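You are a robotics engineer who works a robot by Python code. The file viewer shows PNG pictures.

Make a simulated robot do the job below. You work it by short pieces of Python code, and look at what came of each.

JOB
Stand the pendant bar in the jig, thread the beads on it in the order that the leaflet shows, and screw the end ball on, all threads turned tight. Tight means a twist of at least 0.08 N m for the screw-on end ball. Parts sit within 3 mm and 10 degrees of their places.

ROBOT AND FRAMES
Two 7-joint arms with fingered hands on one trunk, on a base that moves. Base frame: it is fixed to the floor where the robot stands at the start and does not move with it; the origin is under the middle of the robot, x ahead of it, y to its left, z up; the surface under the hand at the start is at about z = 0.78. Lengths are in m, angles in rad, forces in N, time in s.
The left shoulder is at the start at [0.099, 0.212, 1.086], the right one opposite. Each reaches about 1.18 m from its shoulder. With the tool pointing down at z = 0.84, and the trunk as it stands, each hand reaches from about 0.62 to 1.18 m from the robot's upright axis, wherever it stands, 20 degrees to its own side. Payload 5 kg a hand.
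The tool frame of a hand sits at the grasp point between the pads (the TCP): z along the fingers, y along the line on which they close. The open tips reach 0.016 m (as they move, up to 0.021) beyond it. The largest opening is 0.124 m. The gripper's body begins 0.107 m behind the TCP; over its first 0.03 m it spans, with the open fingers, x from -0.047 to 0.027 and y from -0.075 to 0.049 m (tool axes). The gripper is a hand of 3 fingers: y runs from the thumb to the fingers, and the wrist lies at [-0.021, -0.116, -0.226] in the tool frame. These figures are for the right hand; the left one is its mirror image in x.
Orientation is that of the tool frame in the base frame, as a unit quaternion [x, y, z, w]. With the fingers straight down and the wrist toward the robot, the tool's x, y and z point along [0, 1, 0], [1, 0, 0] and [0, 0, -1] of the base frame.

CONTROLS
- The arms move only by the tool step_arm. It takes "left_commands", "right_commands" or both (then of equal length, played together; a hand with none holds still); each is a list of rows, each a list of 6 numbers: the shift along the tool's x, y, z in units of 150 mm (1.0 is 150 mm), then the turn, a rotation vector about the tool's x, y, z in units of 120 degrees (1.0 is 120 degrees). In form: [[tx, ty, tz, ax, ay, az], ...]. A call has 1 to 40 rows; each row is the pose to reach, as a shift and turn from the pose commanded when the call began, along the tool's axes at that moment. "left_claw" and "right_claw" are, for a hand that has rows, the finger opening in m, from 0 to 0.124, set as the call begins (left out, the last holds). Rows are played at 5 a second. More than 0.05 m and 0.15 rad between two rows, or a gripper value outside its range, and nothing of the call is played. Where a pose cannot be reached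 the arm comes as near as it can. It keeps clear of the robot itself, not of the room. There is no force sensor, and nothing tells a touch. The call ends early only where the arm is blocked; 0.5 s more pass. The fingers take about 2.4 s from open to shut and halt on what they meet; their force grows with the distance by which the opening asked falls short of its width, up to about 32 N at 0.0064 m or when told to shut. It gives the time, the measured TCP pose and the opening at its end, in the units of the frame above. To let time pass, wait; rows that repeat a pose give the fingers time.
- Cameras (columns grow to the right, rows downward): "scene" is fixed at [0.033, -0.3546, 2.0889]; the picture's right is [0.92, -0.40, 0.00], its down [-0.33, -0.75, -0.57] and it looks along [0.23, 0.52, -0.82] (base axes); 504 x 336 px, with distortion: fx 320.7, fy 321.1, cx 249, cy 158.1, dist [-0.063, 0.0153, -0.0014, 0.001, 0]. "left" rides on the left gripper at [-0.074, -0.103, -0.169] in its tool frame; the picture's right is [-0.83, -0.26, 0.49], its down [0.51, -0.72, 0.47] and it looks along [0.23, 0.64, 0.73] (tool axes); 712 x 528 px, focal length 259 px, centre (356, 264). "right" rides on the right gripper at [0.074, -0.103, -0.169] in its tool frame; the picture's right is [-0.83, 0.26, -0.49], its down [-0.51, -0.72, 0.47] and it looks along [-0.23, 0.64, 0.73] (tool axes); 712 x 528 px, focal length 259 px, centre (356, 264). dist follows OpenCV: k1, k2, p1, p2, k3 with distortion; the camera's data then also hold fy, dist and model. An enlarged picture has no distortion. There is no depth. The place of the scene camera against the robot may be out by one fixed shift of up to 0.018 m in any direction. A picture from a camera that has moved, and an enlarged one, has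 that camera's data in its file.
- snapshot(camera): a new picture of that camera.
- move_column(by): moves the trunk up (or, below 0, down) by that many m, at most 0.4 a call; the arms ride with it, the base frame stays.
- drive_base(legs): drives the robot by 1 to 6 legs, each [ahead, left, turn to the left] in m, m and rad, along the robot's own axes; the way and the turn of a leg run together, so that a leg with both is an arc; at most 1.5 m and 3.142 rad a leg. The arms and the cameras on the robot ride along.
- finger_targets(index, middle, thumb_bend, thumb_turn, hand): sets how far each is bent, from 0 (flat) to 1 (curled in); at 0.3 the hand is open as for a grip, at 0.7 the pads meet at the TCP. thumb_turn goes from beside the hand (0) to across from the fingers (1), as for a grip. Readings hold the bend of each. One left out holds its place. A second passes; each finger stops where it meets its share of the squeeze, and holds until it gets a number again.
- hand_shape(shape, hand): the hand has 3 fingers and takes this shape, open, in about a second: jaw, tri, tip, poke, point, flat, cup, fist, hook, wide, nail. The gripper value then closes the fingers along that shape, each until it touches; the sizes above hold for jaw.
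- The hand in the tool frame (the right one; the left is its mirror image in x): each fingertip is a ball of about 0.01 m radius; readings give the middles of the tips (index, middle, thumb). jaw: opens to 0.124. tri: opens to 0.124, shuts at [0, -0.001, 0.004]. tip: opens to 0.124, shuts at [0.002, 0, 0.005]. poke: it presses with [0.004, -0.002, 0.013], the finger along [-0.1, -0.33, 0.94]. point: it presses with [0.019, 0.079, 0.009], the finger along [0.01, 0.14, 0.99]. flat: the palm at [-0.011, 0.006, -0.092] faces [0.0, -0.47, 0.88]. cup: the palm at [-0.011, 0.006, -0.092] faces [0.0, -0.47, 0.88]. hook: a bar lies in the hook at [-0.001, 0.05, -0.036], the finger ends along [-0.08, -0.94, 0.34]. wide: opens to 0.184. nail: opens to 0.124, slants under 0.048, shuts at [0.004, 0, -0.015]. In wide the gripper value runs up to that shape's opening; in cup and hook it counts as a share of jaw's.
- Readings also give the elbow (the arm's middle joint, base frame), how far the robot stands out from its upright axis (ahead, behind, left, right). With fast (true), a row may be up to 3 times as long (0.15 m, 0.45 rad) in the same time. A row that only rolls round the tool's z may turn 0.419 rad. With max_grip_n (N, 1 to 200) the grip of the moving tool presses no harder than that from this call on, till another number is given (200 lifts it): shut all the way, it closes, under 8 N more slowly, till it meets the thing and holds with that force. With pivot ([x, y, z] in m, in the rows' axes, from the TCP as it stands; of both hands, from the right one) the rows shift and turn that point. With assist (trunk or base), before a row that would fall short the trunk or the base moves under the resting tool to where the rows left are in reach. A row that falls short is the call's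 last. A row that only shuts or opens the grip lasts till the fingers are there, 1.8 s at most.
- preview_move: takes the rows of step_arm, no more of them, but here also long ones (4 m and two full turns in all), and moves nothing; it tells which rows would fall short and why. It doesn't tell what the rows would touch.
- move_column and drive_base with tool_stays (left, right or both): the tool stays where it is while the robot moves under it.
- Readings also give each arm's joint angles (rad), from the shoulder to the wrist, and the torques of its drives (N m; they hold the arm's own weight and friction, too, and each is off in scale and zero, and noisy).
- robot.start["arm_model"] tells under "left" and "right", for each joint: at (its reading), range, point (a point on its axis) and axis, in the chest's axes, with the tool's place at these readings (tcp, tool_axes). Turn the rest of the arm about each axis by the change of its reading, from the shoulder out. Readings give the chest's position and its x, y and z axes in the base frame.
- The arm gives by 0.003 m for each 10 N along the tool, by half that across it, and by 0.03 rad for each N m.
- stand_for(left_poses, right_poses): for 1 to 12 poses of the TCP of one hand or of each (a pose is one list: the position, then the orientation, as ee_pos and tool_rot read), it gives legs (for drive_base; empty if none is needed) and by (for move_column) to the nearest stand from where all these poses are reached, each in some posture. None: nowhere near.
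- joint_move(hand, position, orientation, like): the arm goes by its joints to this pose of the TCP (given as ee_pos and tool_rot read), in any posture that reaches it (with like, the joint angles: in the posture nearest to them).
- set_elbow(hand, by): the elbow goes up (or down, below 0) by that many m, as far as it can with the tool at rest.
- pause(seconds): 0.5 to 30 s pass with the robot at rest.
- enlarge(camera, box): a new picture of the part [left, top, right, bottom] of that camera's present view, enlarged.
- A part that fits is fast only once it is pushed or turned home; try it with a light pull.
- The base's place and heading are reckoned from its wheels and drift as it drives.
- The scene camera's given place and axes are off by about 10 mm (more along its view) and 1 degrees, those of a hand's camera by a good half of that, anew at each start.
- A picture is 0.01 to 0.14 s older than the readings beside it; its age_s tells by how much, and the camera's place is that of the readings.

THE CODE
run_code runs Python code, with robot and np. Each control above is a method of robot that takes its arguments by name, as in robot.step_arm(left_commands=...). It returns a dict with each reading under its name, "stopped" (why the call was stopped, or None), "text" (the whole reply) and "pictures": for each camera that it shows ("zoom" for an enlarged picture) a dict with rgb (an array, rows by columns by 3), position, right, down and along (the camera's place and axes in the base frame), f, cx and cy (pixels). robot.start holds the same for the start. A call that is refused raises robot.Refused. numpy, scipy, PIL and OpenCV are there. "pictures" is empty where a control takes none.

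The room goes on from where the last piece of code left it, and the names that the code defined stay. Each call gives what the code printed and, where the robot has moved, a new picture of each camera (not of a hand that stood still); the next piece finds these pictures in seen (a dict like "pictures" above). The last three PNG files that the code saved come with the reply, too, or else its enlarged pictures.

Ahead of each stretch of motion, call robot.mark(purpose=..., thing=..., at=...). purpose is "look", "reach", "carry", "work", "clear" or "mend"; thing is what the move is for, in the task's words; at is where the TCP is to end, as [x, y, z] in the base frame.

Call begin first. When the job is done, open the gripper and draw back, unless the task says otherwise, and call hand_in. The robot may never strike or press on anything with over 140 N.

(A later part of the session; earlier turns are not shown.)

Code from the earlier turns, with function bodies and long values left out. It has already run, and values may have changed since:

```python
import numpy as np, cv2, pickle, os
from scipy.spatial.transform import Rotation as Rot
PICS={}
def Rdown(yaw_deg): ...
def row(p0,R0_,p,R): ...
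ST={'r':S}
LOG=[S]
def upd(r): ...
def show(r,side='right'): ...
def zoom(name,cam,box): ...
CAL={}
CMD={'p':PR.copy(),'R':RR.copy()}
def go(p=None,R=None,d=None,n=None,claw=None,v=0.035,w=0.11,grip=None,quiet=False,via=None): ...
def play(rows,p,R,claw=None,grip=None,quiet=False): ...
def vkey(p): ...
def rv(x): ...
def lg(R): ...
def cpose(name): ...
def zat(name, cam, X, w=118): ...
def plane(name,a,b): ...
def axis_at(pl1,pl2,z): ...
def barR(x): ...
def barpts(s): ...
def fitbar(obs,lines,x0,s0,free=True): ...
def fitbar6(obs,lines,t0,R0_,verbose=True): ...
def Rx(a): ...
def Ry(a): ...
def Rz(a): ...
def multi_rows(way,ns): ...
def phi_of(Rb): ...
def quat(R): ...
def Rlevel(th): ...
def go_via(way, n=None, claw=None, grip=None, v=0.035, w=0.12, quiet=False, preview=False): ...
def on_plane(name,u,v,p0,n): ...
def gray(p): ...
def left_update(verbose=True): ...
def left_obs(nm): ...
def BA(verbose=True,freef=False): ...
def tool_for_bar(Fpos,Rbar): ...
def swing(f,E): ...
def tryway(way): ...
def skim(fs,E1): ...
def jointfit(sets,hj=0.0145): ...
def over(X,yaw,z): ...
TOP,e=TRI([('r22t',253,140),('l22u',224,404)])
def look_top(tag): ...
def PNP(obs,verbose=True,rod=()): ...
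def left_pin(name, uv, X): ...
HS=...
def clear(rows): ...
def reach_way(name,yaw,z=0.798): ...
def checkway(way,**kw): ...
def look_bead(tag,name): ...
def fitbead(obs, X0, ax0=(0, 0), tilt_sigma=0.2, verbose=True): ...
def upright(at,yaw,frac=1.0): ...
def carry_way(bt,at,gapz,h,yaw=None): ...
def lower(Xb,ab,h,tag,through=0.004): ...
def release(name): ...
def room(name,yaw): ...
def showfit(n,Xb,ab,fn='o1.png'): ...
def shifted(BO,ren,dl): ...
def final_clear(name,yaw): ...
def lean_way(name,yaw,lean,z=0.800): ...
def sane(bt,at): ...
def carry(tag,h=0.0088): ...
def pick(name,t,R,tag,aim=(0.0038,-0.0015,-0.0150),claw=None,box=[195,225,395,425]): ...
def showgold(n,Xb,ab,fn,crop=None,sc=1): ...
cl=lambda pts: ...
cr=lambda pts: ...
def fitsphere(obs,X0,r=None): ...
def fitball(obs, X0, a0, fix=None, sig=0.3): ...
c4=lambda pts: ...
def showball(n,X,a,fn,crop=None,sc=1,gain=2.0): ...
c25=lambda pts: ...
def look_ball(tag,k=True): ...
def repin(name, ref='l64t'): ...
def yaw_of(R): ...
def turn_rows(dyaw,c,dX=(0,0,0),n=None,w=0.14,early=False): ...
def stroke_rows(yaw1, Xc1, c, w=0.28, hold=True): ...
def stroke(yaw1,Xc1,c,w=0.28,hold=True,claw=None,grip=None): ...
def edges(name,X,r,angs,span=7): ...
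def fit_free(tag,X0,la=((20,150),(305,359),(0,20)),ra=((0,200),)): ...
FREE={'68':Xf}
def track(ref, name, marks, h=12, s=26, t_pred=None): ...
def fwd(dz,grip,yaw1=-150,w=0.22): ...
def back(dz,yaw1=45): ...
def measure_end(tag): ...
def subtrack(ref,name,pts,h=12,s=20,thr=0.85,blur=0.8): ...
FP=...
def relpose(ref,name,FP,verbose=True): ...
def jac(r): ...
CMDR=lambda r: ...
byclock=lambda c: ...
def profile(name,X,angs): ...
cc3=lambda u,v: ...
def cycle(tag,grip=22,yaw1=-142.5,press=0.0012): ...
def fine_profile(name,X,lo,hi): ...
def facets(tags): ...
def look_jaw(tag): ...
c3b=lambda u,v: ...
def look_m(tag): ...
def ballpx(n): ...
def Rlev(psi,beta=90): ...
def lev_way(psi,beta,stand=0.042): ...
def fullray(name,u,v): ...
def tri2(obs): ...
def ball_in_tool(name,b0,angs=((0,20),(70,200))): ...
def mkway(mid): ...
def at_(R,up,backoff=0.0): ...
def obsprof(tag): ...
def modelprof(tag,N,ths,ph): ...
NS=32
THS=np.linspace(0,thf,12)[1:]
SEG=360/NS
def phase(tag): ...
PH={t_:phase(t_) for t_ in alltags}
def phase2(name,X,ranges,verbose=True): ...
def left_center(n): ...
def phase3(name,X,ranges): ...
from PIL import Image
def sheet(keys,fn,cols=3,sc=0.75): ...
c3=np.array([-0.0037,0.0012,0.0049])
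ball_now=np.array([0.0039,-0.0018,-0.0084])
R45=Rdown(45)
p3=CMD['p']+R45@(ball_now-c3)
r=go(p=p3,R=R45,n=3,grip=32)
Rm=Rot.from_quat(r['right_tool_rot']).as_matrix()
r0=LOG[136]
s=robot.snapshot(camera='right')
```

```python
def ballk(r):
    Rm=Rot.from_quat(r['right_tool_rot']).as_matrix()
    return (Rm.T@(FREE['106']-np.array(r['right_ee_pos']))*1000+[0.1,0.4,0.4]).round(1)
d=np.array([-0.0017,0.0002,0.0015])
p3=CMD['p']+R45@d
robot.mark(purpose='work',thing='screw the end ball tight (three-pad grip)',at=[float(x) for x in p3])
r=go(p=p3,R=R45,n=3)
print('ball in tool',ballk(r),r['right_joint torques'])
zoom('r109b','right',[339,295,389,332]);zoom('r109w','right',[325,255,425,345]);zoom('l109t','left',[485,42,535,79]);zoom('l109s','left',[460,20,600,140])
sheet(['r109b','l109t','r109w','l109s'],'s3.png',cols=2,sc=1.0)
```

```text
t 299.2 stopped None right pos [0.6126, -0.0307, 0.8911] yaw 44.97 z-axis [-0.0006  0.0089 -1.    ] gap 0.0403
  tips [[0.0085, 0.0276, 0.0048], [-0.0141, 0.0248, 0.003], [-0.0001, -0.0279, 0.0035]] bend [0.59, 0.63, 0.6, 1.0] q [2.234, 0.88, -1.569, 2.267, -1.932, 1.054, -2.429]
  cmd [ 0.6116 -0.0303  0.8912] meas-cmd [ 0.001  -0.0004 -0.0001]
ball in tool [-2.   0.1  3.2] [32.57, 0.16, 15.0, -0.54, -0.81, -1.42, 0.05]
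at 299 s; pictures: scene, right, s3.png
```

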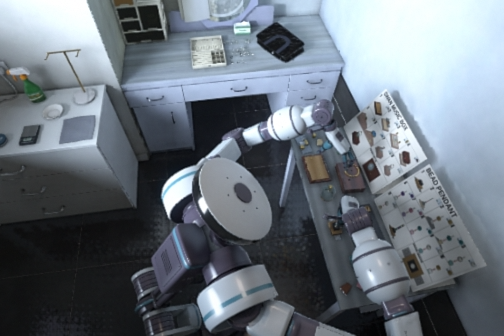

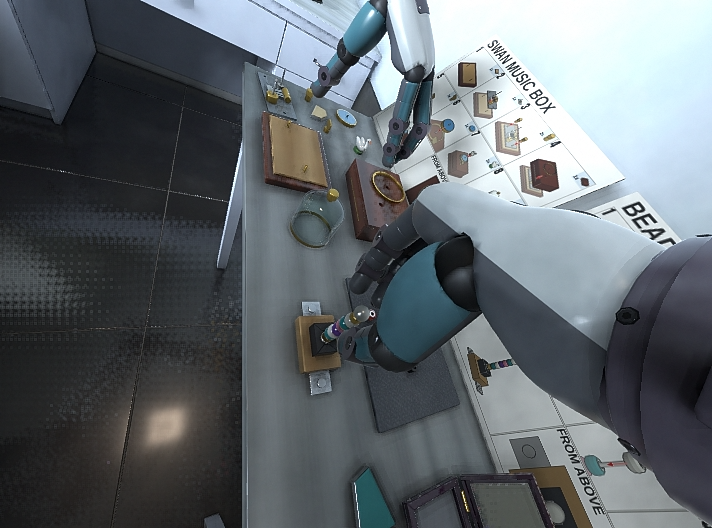

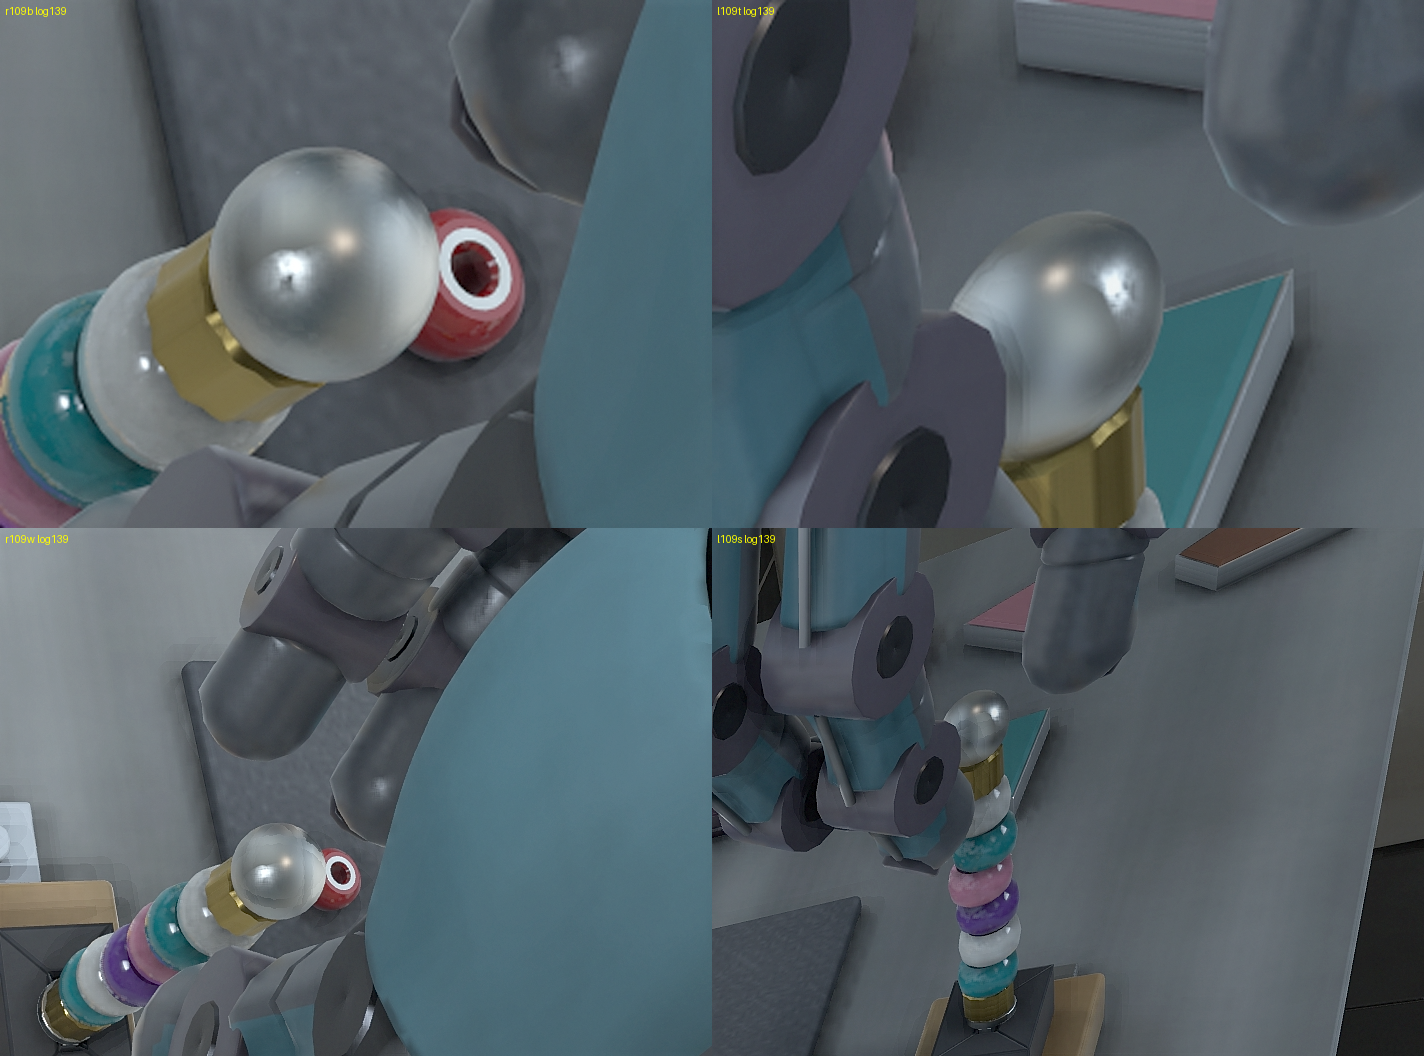

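```python
zoom('r109k','right',[255,225,395,385])
for tag in ['106','107','109','87','91','93']:
    try:
        relpose('r68k','r%sk'%tag,FP)
        t,R=CAL['T'][vkey(PICS['r%sk'%tag])];print(tag,'in tool',(R.T@(FREE['106']-t)*1000).round(2),'tool z',R[:,2].round(4))
    except Exception as e: print(tag,'fail',e)
```

```text
r106k 22 pts med res 0.12 [ 0.0003  0.0003 -0.0025  0.003   0.0039 -0.0013] | 106 in tool [ 3.5  -2.05 -8.62] tool z [ 0.0035  0.0023 -1.    ]
r107k 14 pts med res 0.17 [-0.007   0.0027  0.0114  0.0107  0.0038 -0.0032] | 107 in tool [-4.18  0.44  5.45] tool z [ 0.0036  0.0101 -0.9999]
r109k 19 pts med res 0.19 [-0.0057  0.0006  0.0093  0.0119  0.0041 -0.0027] | 109 in tool [-2.02  0.89  3.39] tool z [ 0.0034  0.0113 -0.9999]
r87k 2 pts med res 0.02 [-0.0015  0.0026  0.0009  0.015   0.0066  0.002 ] | 87 in tool [-1.58 -3.79 -5.29] tool z [ 0.0008  0.0144 -0.9999]
r91k 3 pts med res 3.18 [-0.0005  0.0008  0.0003  0.0165  0.0048 -0.0298] | 91 in tool [ 3.99 -1.36 -5.63] tool z [ 0.0028  0.0157 -0.9999]
r93k 3 pts med res 9.45 [ 0.0005  0.0002  0.0006  0.0034 -0.0008 -0.0027] | 93 in tool [ 4.39 -2.7  -4.96] tool z [ 0.0082  0.0027 -1.    ]
at 299 s; pictures: 863_zoom.png
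```

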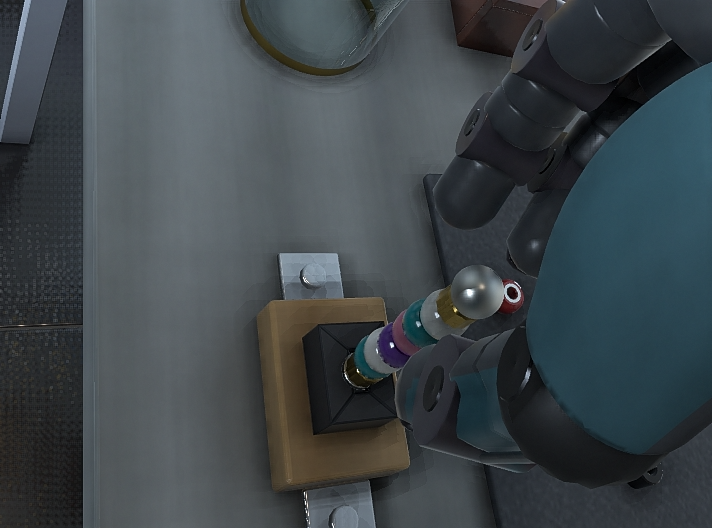

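```python
r=upd(robot.finger_targets(index=0.695,middle=0.695,thumb_bend=0.695,hand='right'));show(r)
print(r['right_joint torques']);print(r['text'][:300])
def look3(tag):
    zoom('r%sb'%tag,'right',[339,295,389,332]);zoom('r%sk'%tag,'right',[255,225,395,385]);zoom('l%st'%tag,'left',[485,42,535,79]);zoom('l%ss'%tag,'left',[460,20,600,140])
    sheet(['r%sb'%tag,'l%st'%tag,'r%sk'%tag,'l%ss'%tag],'s3.png',cols=2,sc=1.0)
look3('110')
```

```text
t 300.5 stopped None right pos [0.6126, -0.0307, 0.8908] yaw 44.97 z-axis [-0.0006  0.0089 -1.    ] gap 0.0099
  tips [[0.0072, 0.009, 0.0039], [-0.0165, 0.0106, 0.0051], [0.0, -0.0128, 0.0025]] bend [0.7, 0.69, 0.68, 1.0] q [2.234, 0.88, -1.571, 2.267, -1.932, 1.054, -2.429]
[32.72, 0.25, 15.84, -0.55, -0.87, -1.52, 0.01]
clock: 300.5
left_ee_pos: [0.7443, 0.2294, 0.8902]
left_tool_rot: [0.966, 0.258, 0.002, 0.001]
left_finger_gap: 0.1236
left_shape: jaw
left_bend: [0.3, 0.3, 0.3, 0.97]
left_fingertips: [[-0.01, 0.0712, 0.0036], [0.016, 0.072, 0.0046], [0.0004, -0.0722, 0.0023]]
left_joint angles: [1.421, 0.719, -0.3
at 301 s; pictures: scene, right, s3.png
```

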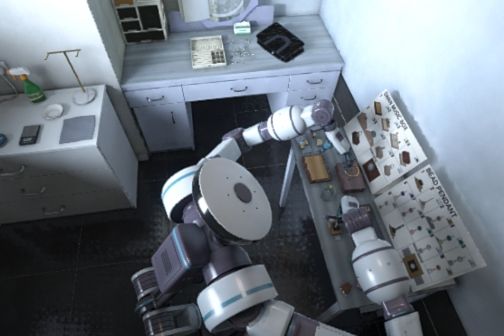

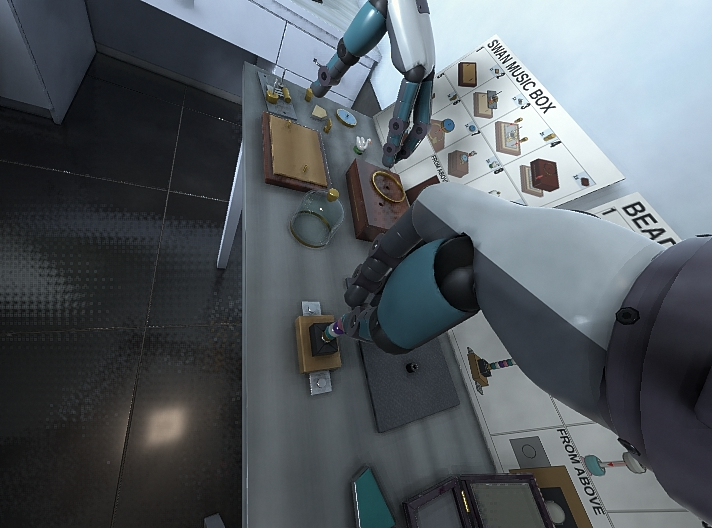

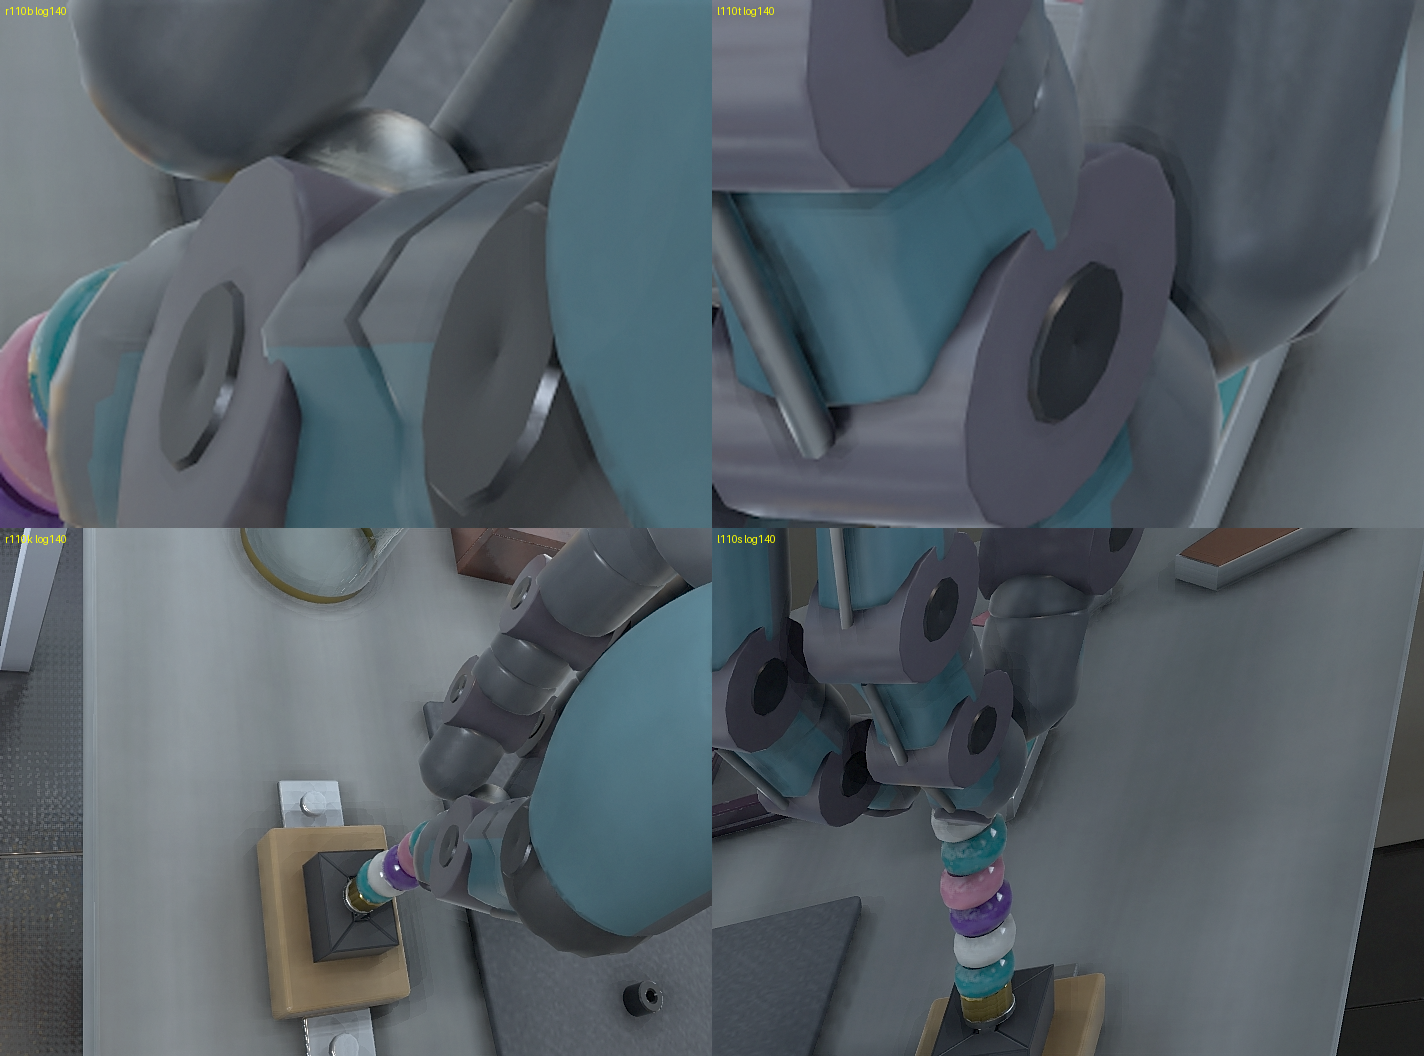

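```python
def circ(r):
    T=np.array(r['right_fingertips'])[:,:2]*1000
    A=2*(T[1:]-T[0]);b=(T[1:]**2).sum(1)-(T[0]**2).sum();c=np.linalg.solve(A,b);return c.round(1),round(np.linalg.norm(T[0]-c),2)
XC3=np.array([0.6134,-0.0311,0.8878]);c3=np.array([-0.0052,0.0012,0.0034])
def twist3(y0,y1,w=0.11):
    p0,R0_=CMD['p'],CMD['R'];X0=p0+R0_@c3
    n=int(np.ceil(abs(np.radians(y1-y0))/w))+1;rows=[]
    for i in range(1,n+1):
        s=i/n;s=0.6*s+0.4*(3*s*s-2*s**3)
        R=Rdown(y0+(y1-y0)*s);X=X0+(XC3-X0)*min(1,i/3);p=X-R@c3;rows.append(row(p0,R0_,p,R))
    r=play(rows,p,R);CMD['yaw']=y1;print(circ(r),r['right_joint torques']);return r
robot.mark(purpose='work',thing='screw the end ball tight',at=[float(x) for x in XC3-Rdown(0)@c3])
r=upd(robot.finger_targets(thumb_bend=0.708,hand='right'));show(r);print(circ(r))
r=twist3(45,0)
look3('111')
```

```text
t 302.3 stopped None right pos [0.6126, -0.0306, 0.8911] yaw 44.97 z-axis [-0.0011  0.0026 -1.    ] gap 0.0096
  tips [[0.0085, 0.0109, 0.0052], [-0.0156, 0.0121, 0.0047], [-0.0007, -0.0115, 0.0043]] bend [0.69, 0.68, 0.7, 1.0] q [2.236, 0.876, -1.571, 2.265, -1.932, 1.059, -2.429]
(array([-4. ,  2.9]), np.float64(14.8))
t 304.9 stopped None right pos [0.6112, -0.0276, 0.8922] yaw -0.16 z-axis [ 0.0042  0.0042 -1.    ] gap 0.009
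  tips [[0.008, 0.0114, 0.0046], [-0.016, 0.0114, 0.005], [0.0005, -0.0107, 0.0042]] bend [0.69, 0.69, 0.7, 1.0] q [2.255, 0.7, -1.587, 2.328, -2.168, 1.592, -1.511]
  cmd [ 0.6122 -0.0259  0.8912] meas-cmd [-0.001  -0.0017  0.001 ]
(array([-4. ,  3.1]), np.float64(14.56)) [33.3, 0.41, 14.12, -1.12, -1.54, -0.5, -0.1]
at 306 s; pictures: scene, right, s3.png
```

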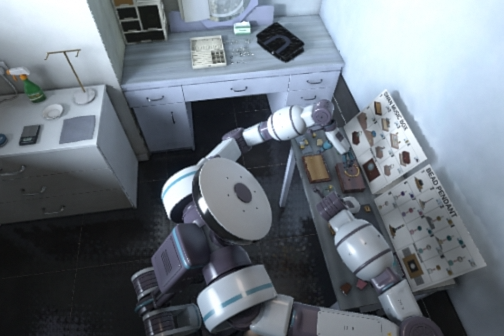

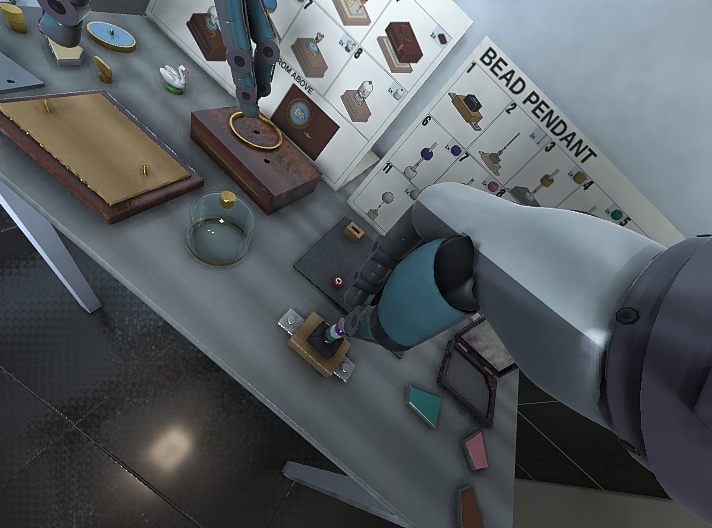

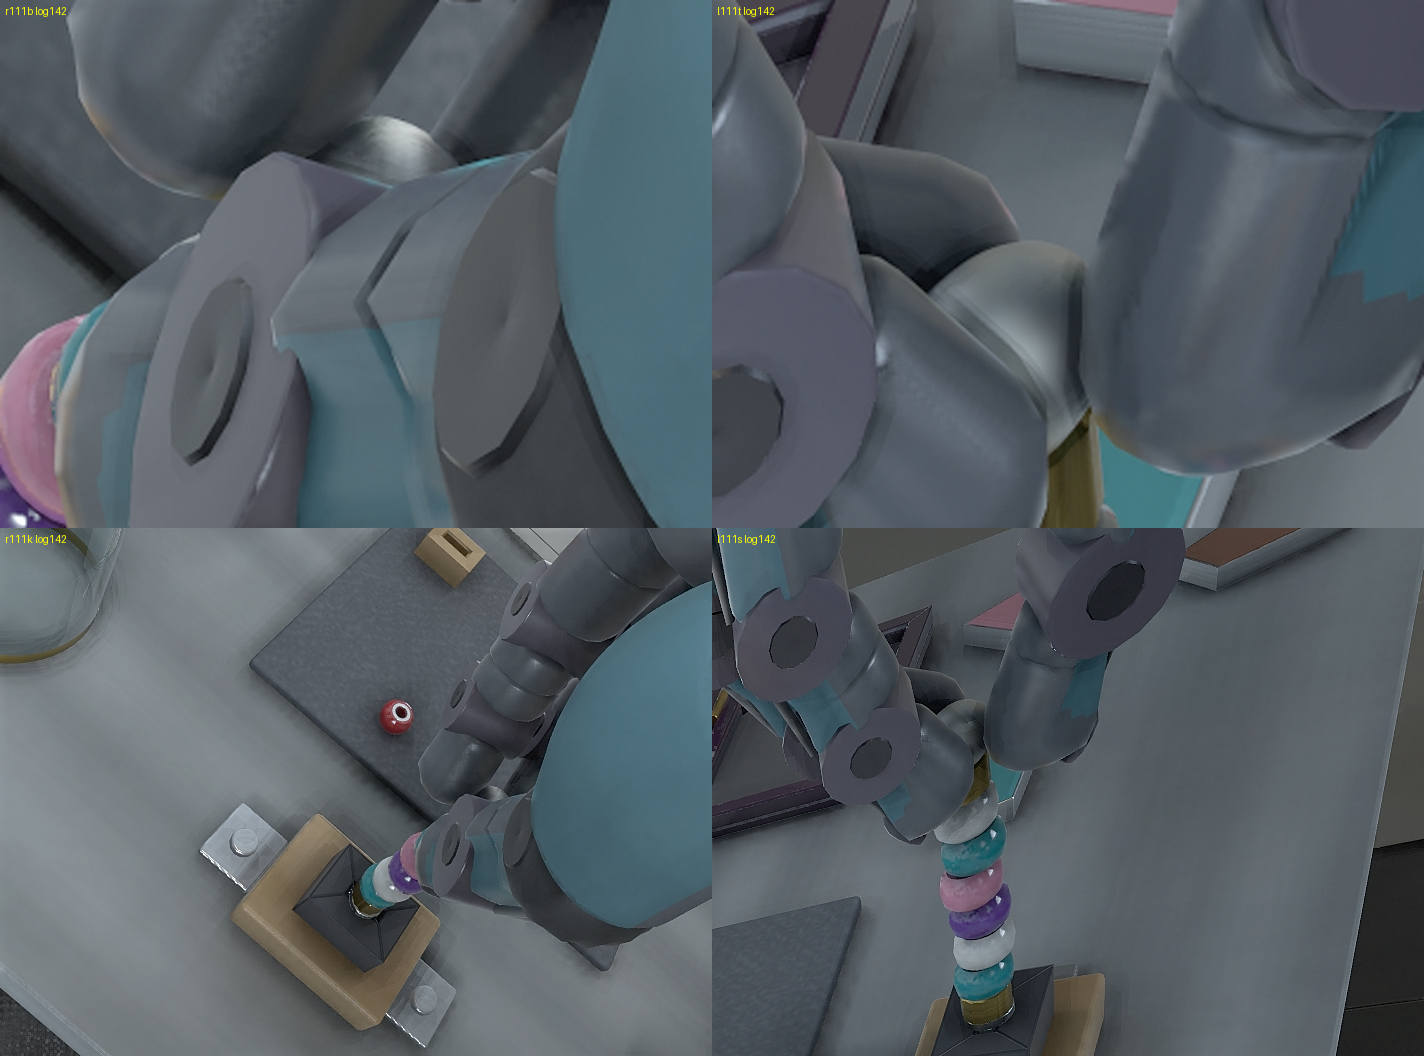

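```python
c3=np.array([-0.0046,0.0034,0.0034])
robot.mark(purpose='work',thing='screw the end ball tight',at=[float(x) for x in XC3-Rdown(-50)@c3])
r=upd(robot.finger_targets(thumb_bend=0.722,hand='right'));show(r);print(circ(r))
look3('112')
r=twist3(0,-50)
look3('113')
sheet(['r111b','r112b','r113b','l111t','l112t','l113t'],'s2.png',cols=3,sc=0.85)
```

```text
t 306.8 stopped None right pos [0.6115, -0.026, 0.8924] yaw -0.16 z-axis [ 0.0042  0.0014 -1.    ] gap 0.0052
  tips [[0.0087, 0.0118, 0.0048], [-0.0157, 0.0119, 0.0048], [0.0003, -0.0074, 0.0016]] bend [0.68, 0.69, 0.72, 1.0] q [2.257, 0.7, -1.587, 2.327, -2.166, 1.592, -1.513]
(array([-3.5,  5.7]), np.float64(13.66))
t 312.7 stopped None right pos [0.6158, -0.025, 0.8922] yaw -49.87 z-axis [ 0.0019  0.0007 -1.    ] gap 0.0058
  tips [[0.0087, 0.0118, 0.0048], [-0.0157, 0.0119, 0.0048], [0.0003, -0.0074, 0.0016]] bend [0.68, 0.68, 0.72, 1.0] q [2.573, 0.421, -1.892, 2.155, -1.733, 1.785, -0.602]
  cmd [ 0.6147 -0.0255  0.8912] meas-cmd [0.0011 0.0005 0.001 ]
(array([-3.5,  5.7]), np.float64(13.66)) [35.44, 1.96, 12.64, -3.14, -0.94, 0.53, -0.02]
at 315 s; pictures: scene, right, s3.png, s2.png
```

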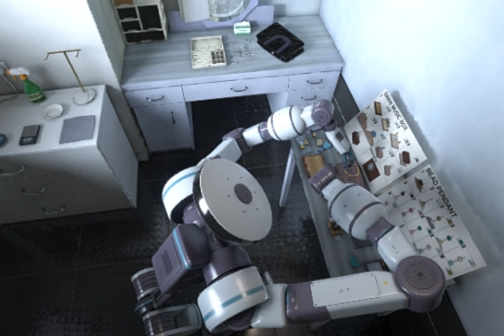

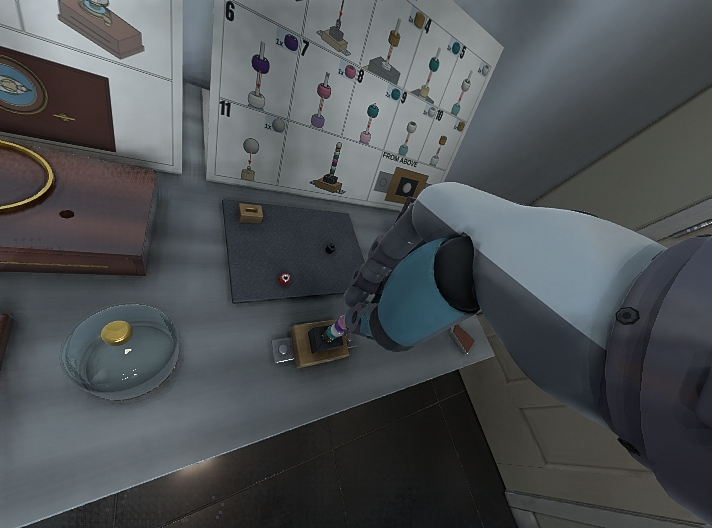

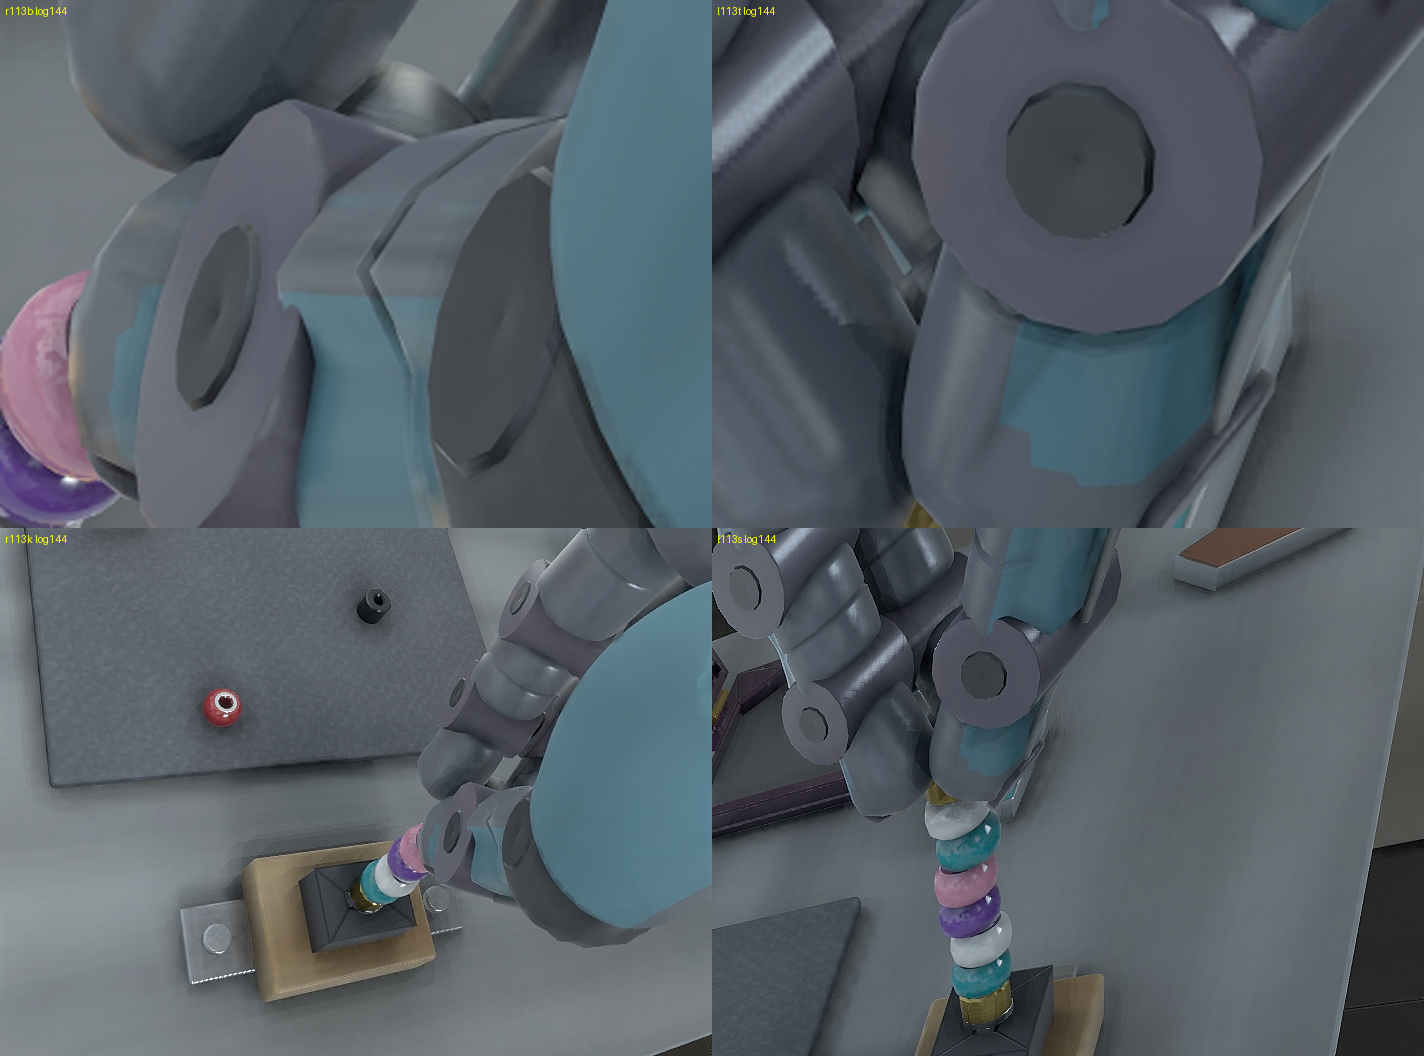

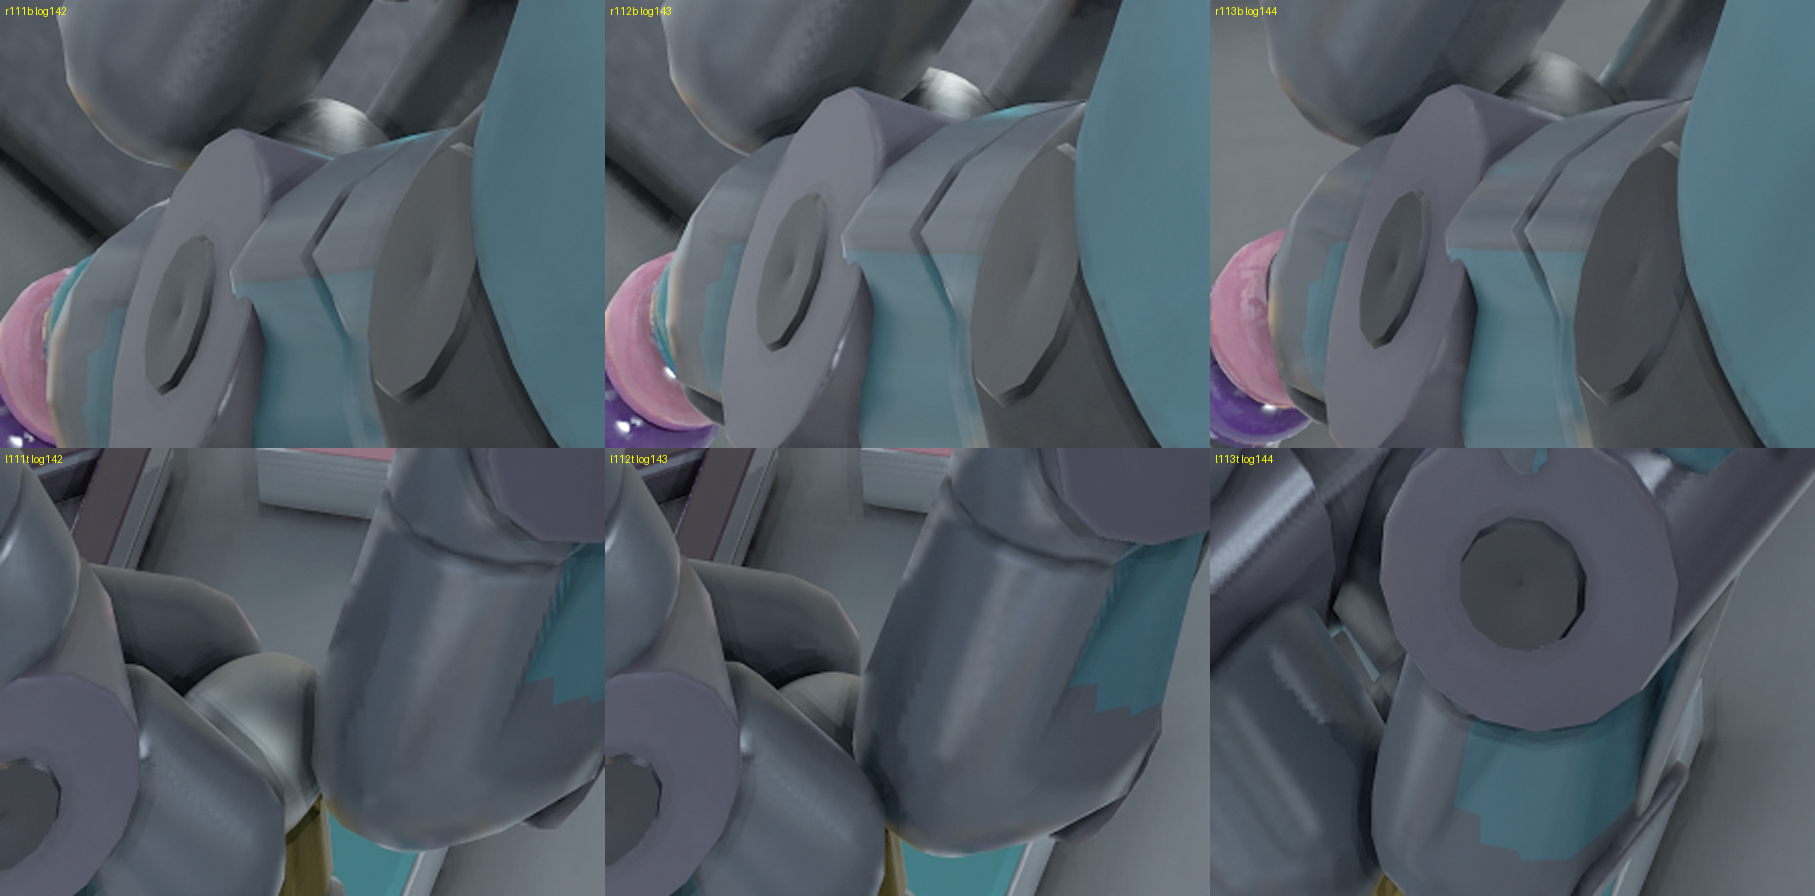

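```python
import cv2
def edgeim(k):
    g=cv2.cvtColor(PICS[k]['rgb'],cv2.COLOR_RGB2GRAY).astype(np.float32);g=np.log(g+8)
    g=cv2.GaussianBlur(g,(0,0),2.0);return np.hypot(cv2.Sobel(g,cv2.CV_32F,1,0),cv2.Sobel(g,cv2.CV_32F,0,1))
E={k:edgeim(k) for k in ['r110b','r111b','r112b','r113b']}
def ov(a,b):
    f=lambda e:np.clip(e/0.25,0,1)*255
    return np.dstack([f(E[a]),f(E[b]),f(E[b])]).astype(np.uint8)
Image.fromarray(np.vstack([np.hstack([ov('r110b','r111b'),ov('r111b','r112b')]),np.hstack([ov('r112b','r113b'),np.clip(255*(PICS['r113b']['rgb']/255.)**0.6,0,255).astype(np.uint8)])])).save('ov.png')
z=zoom('r113c','right',[352,291,382,313])
Image.fromarray(np.clip(255*(z['rgb']/255.)**0.6,0,255).astype(np.uint8)).save('z1.png')
z=zoom('l113j','left',[470,50,560,135])
Image.fromarray(np.clip(255*(z['rgb']/255.)**0.7,0,255).astype(np.uint8)).save('z2.png')
```

```text
at 320 s; pictures: ov.png, z1.png, z2.png
```

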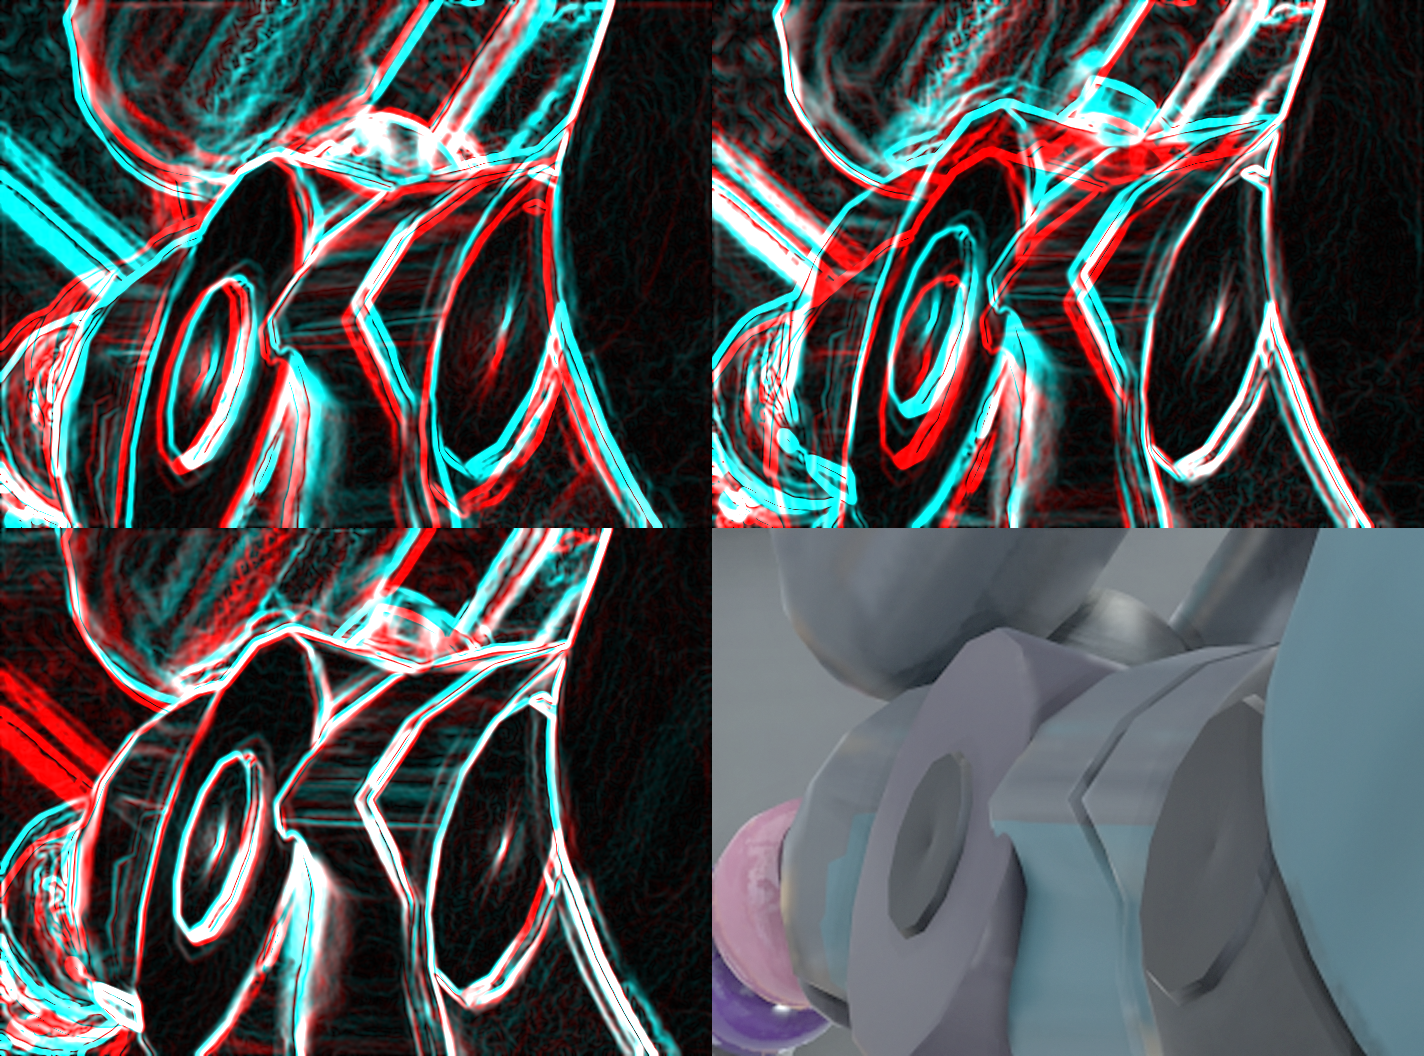

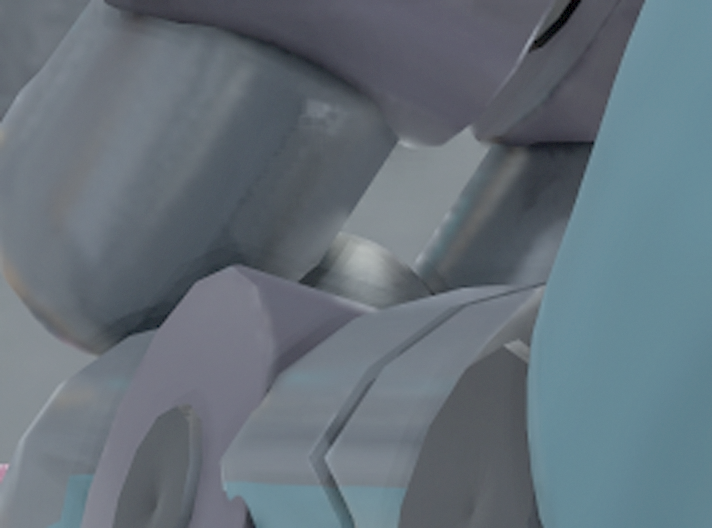

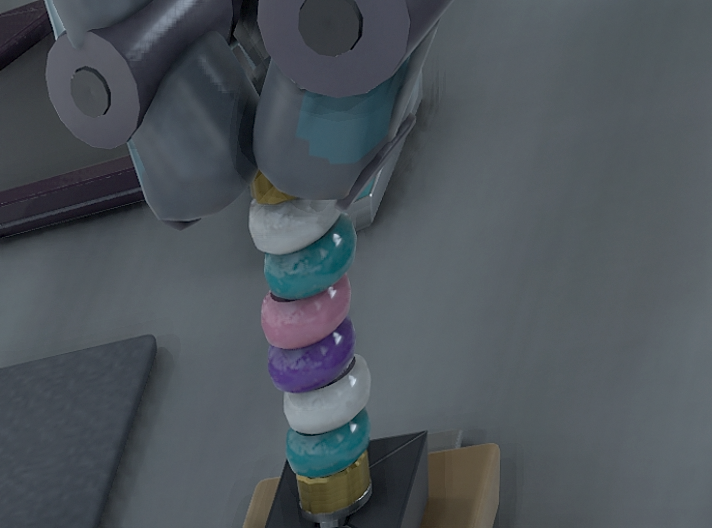

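```python
robot.mark(purpose='clear',thing='let go of the end ball',at=[float(x) for x in CMD['p']])
r=upd(robot.finger_targets(thumb_bend=0.55,hand='right'));show(r);print(r['right_joint torques'])
look3('114')
E['r114b']=edgeim('r114b')
Image.fromarray(np.hstack([ov('r113b','r114b'),ov('r110b','r114b')])).save('ov.png')
```

```text
t 321.6 stopped None right pos [0.6159, -0.0271, 0.8916] yaw -49.76 z-axis [ 0.  0. -1.] gap 0.0304
  tips [[0.0085, 0.0112, 0.0056], [-0.0158, 0.0109, 0.0052], [-0.0003, -0.0344, 0.0029]] bend [0.69, 0.69, 0.57, 1.0] q [2.571, 0.421, -1.892, 2.155, -1.735, 1.785, -0.604]
[36.82, 1.77, 13.52, -3.89, -1.11, 0.48, -0.05]
at 322 s; pictures: scene, right, s3.png, ov.png
```

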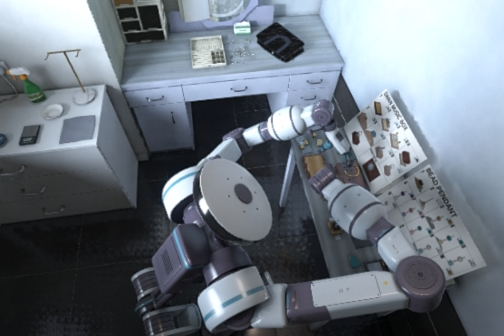

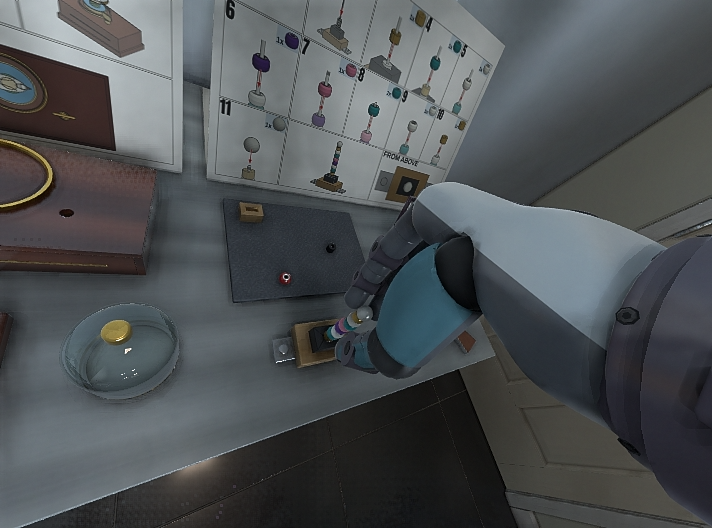

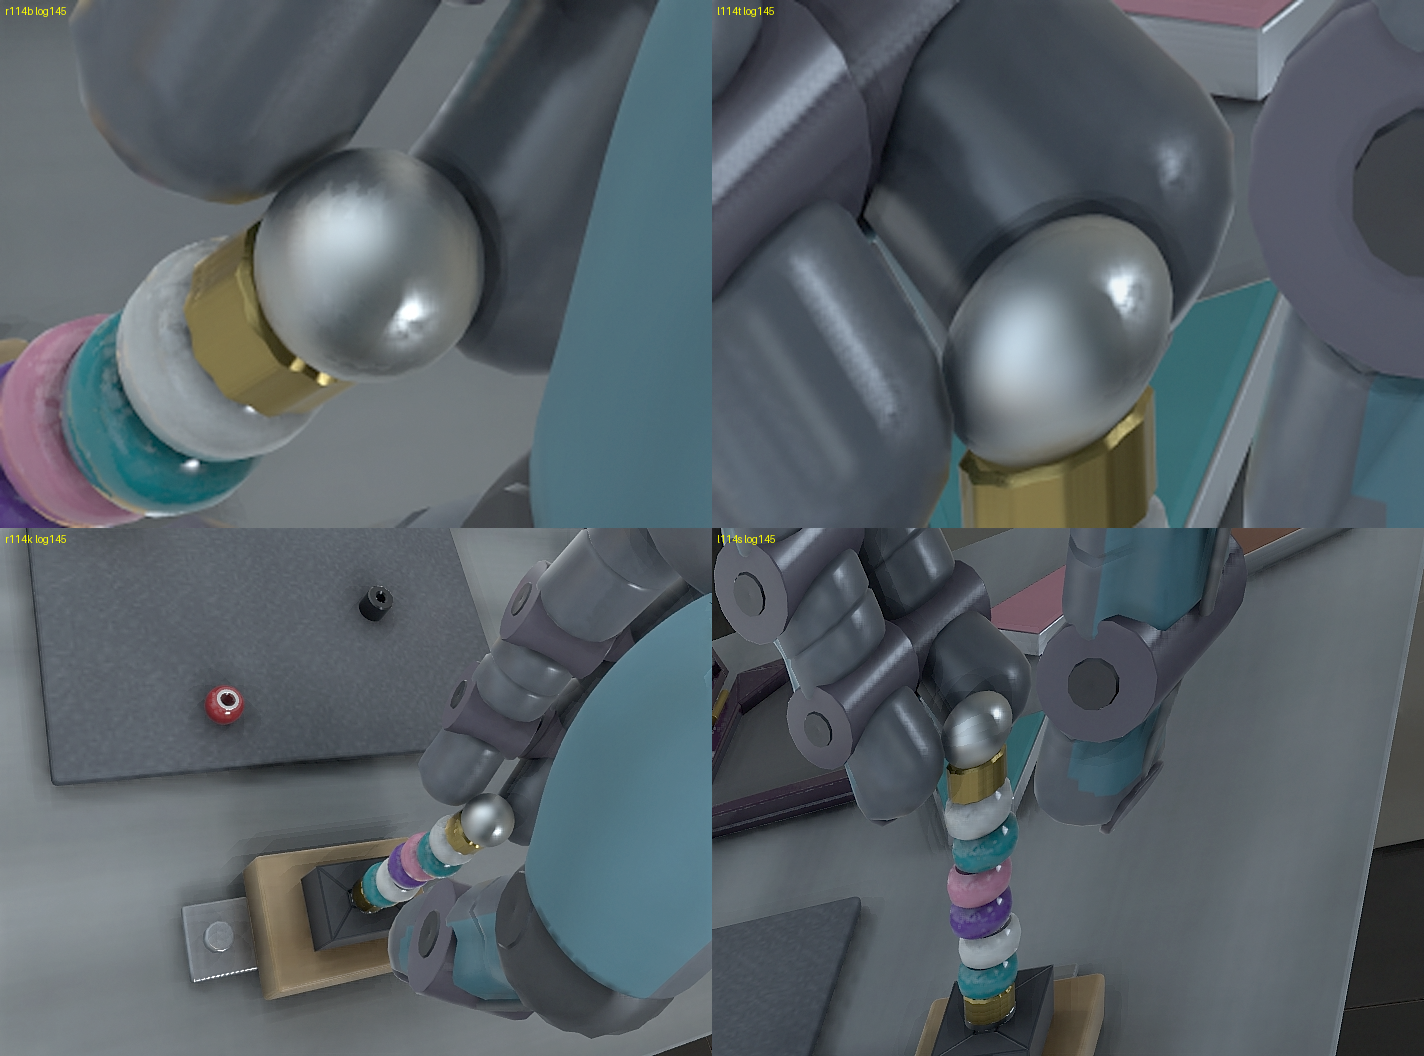

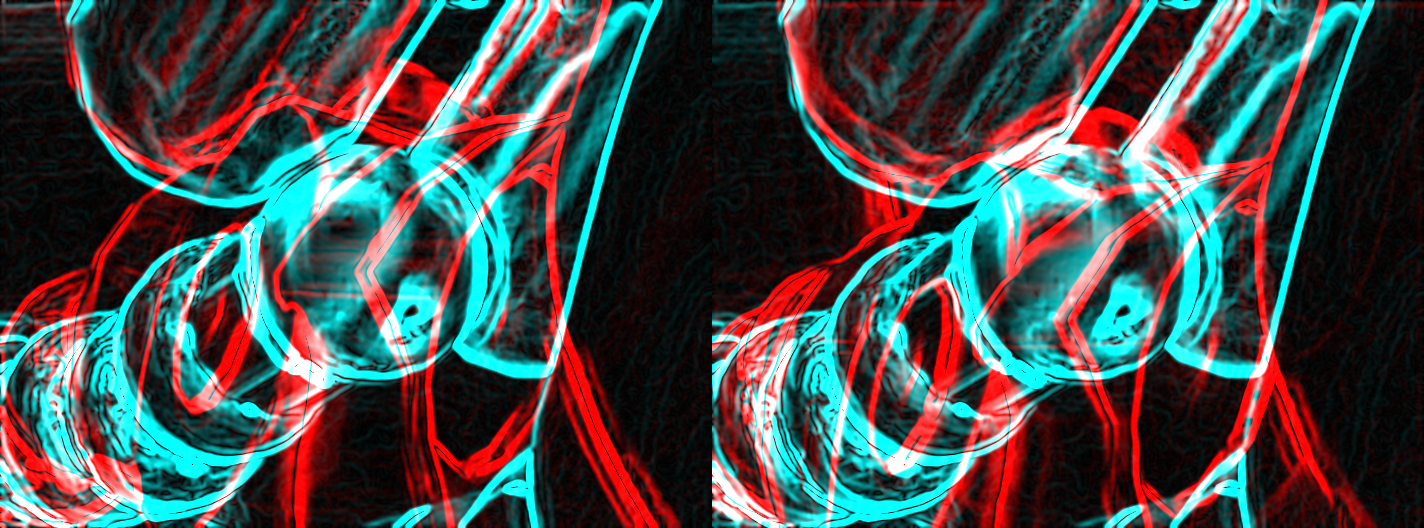

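```python
print(NS,np.degrees(THS).round(1) if np.ndim(THS) else THS,SEG)
```

```text
32 [ 12.8  25.5  38.3  51.1  63.9  76.6  89.4 102.2 114.9 127.7 140.5] 11.25
at 322 s; pictures: none, as the robot has not moved
```

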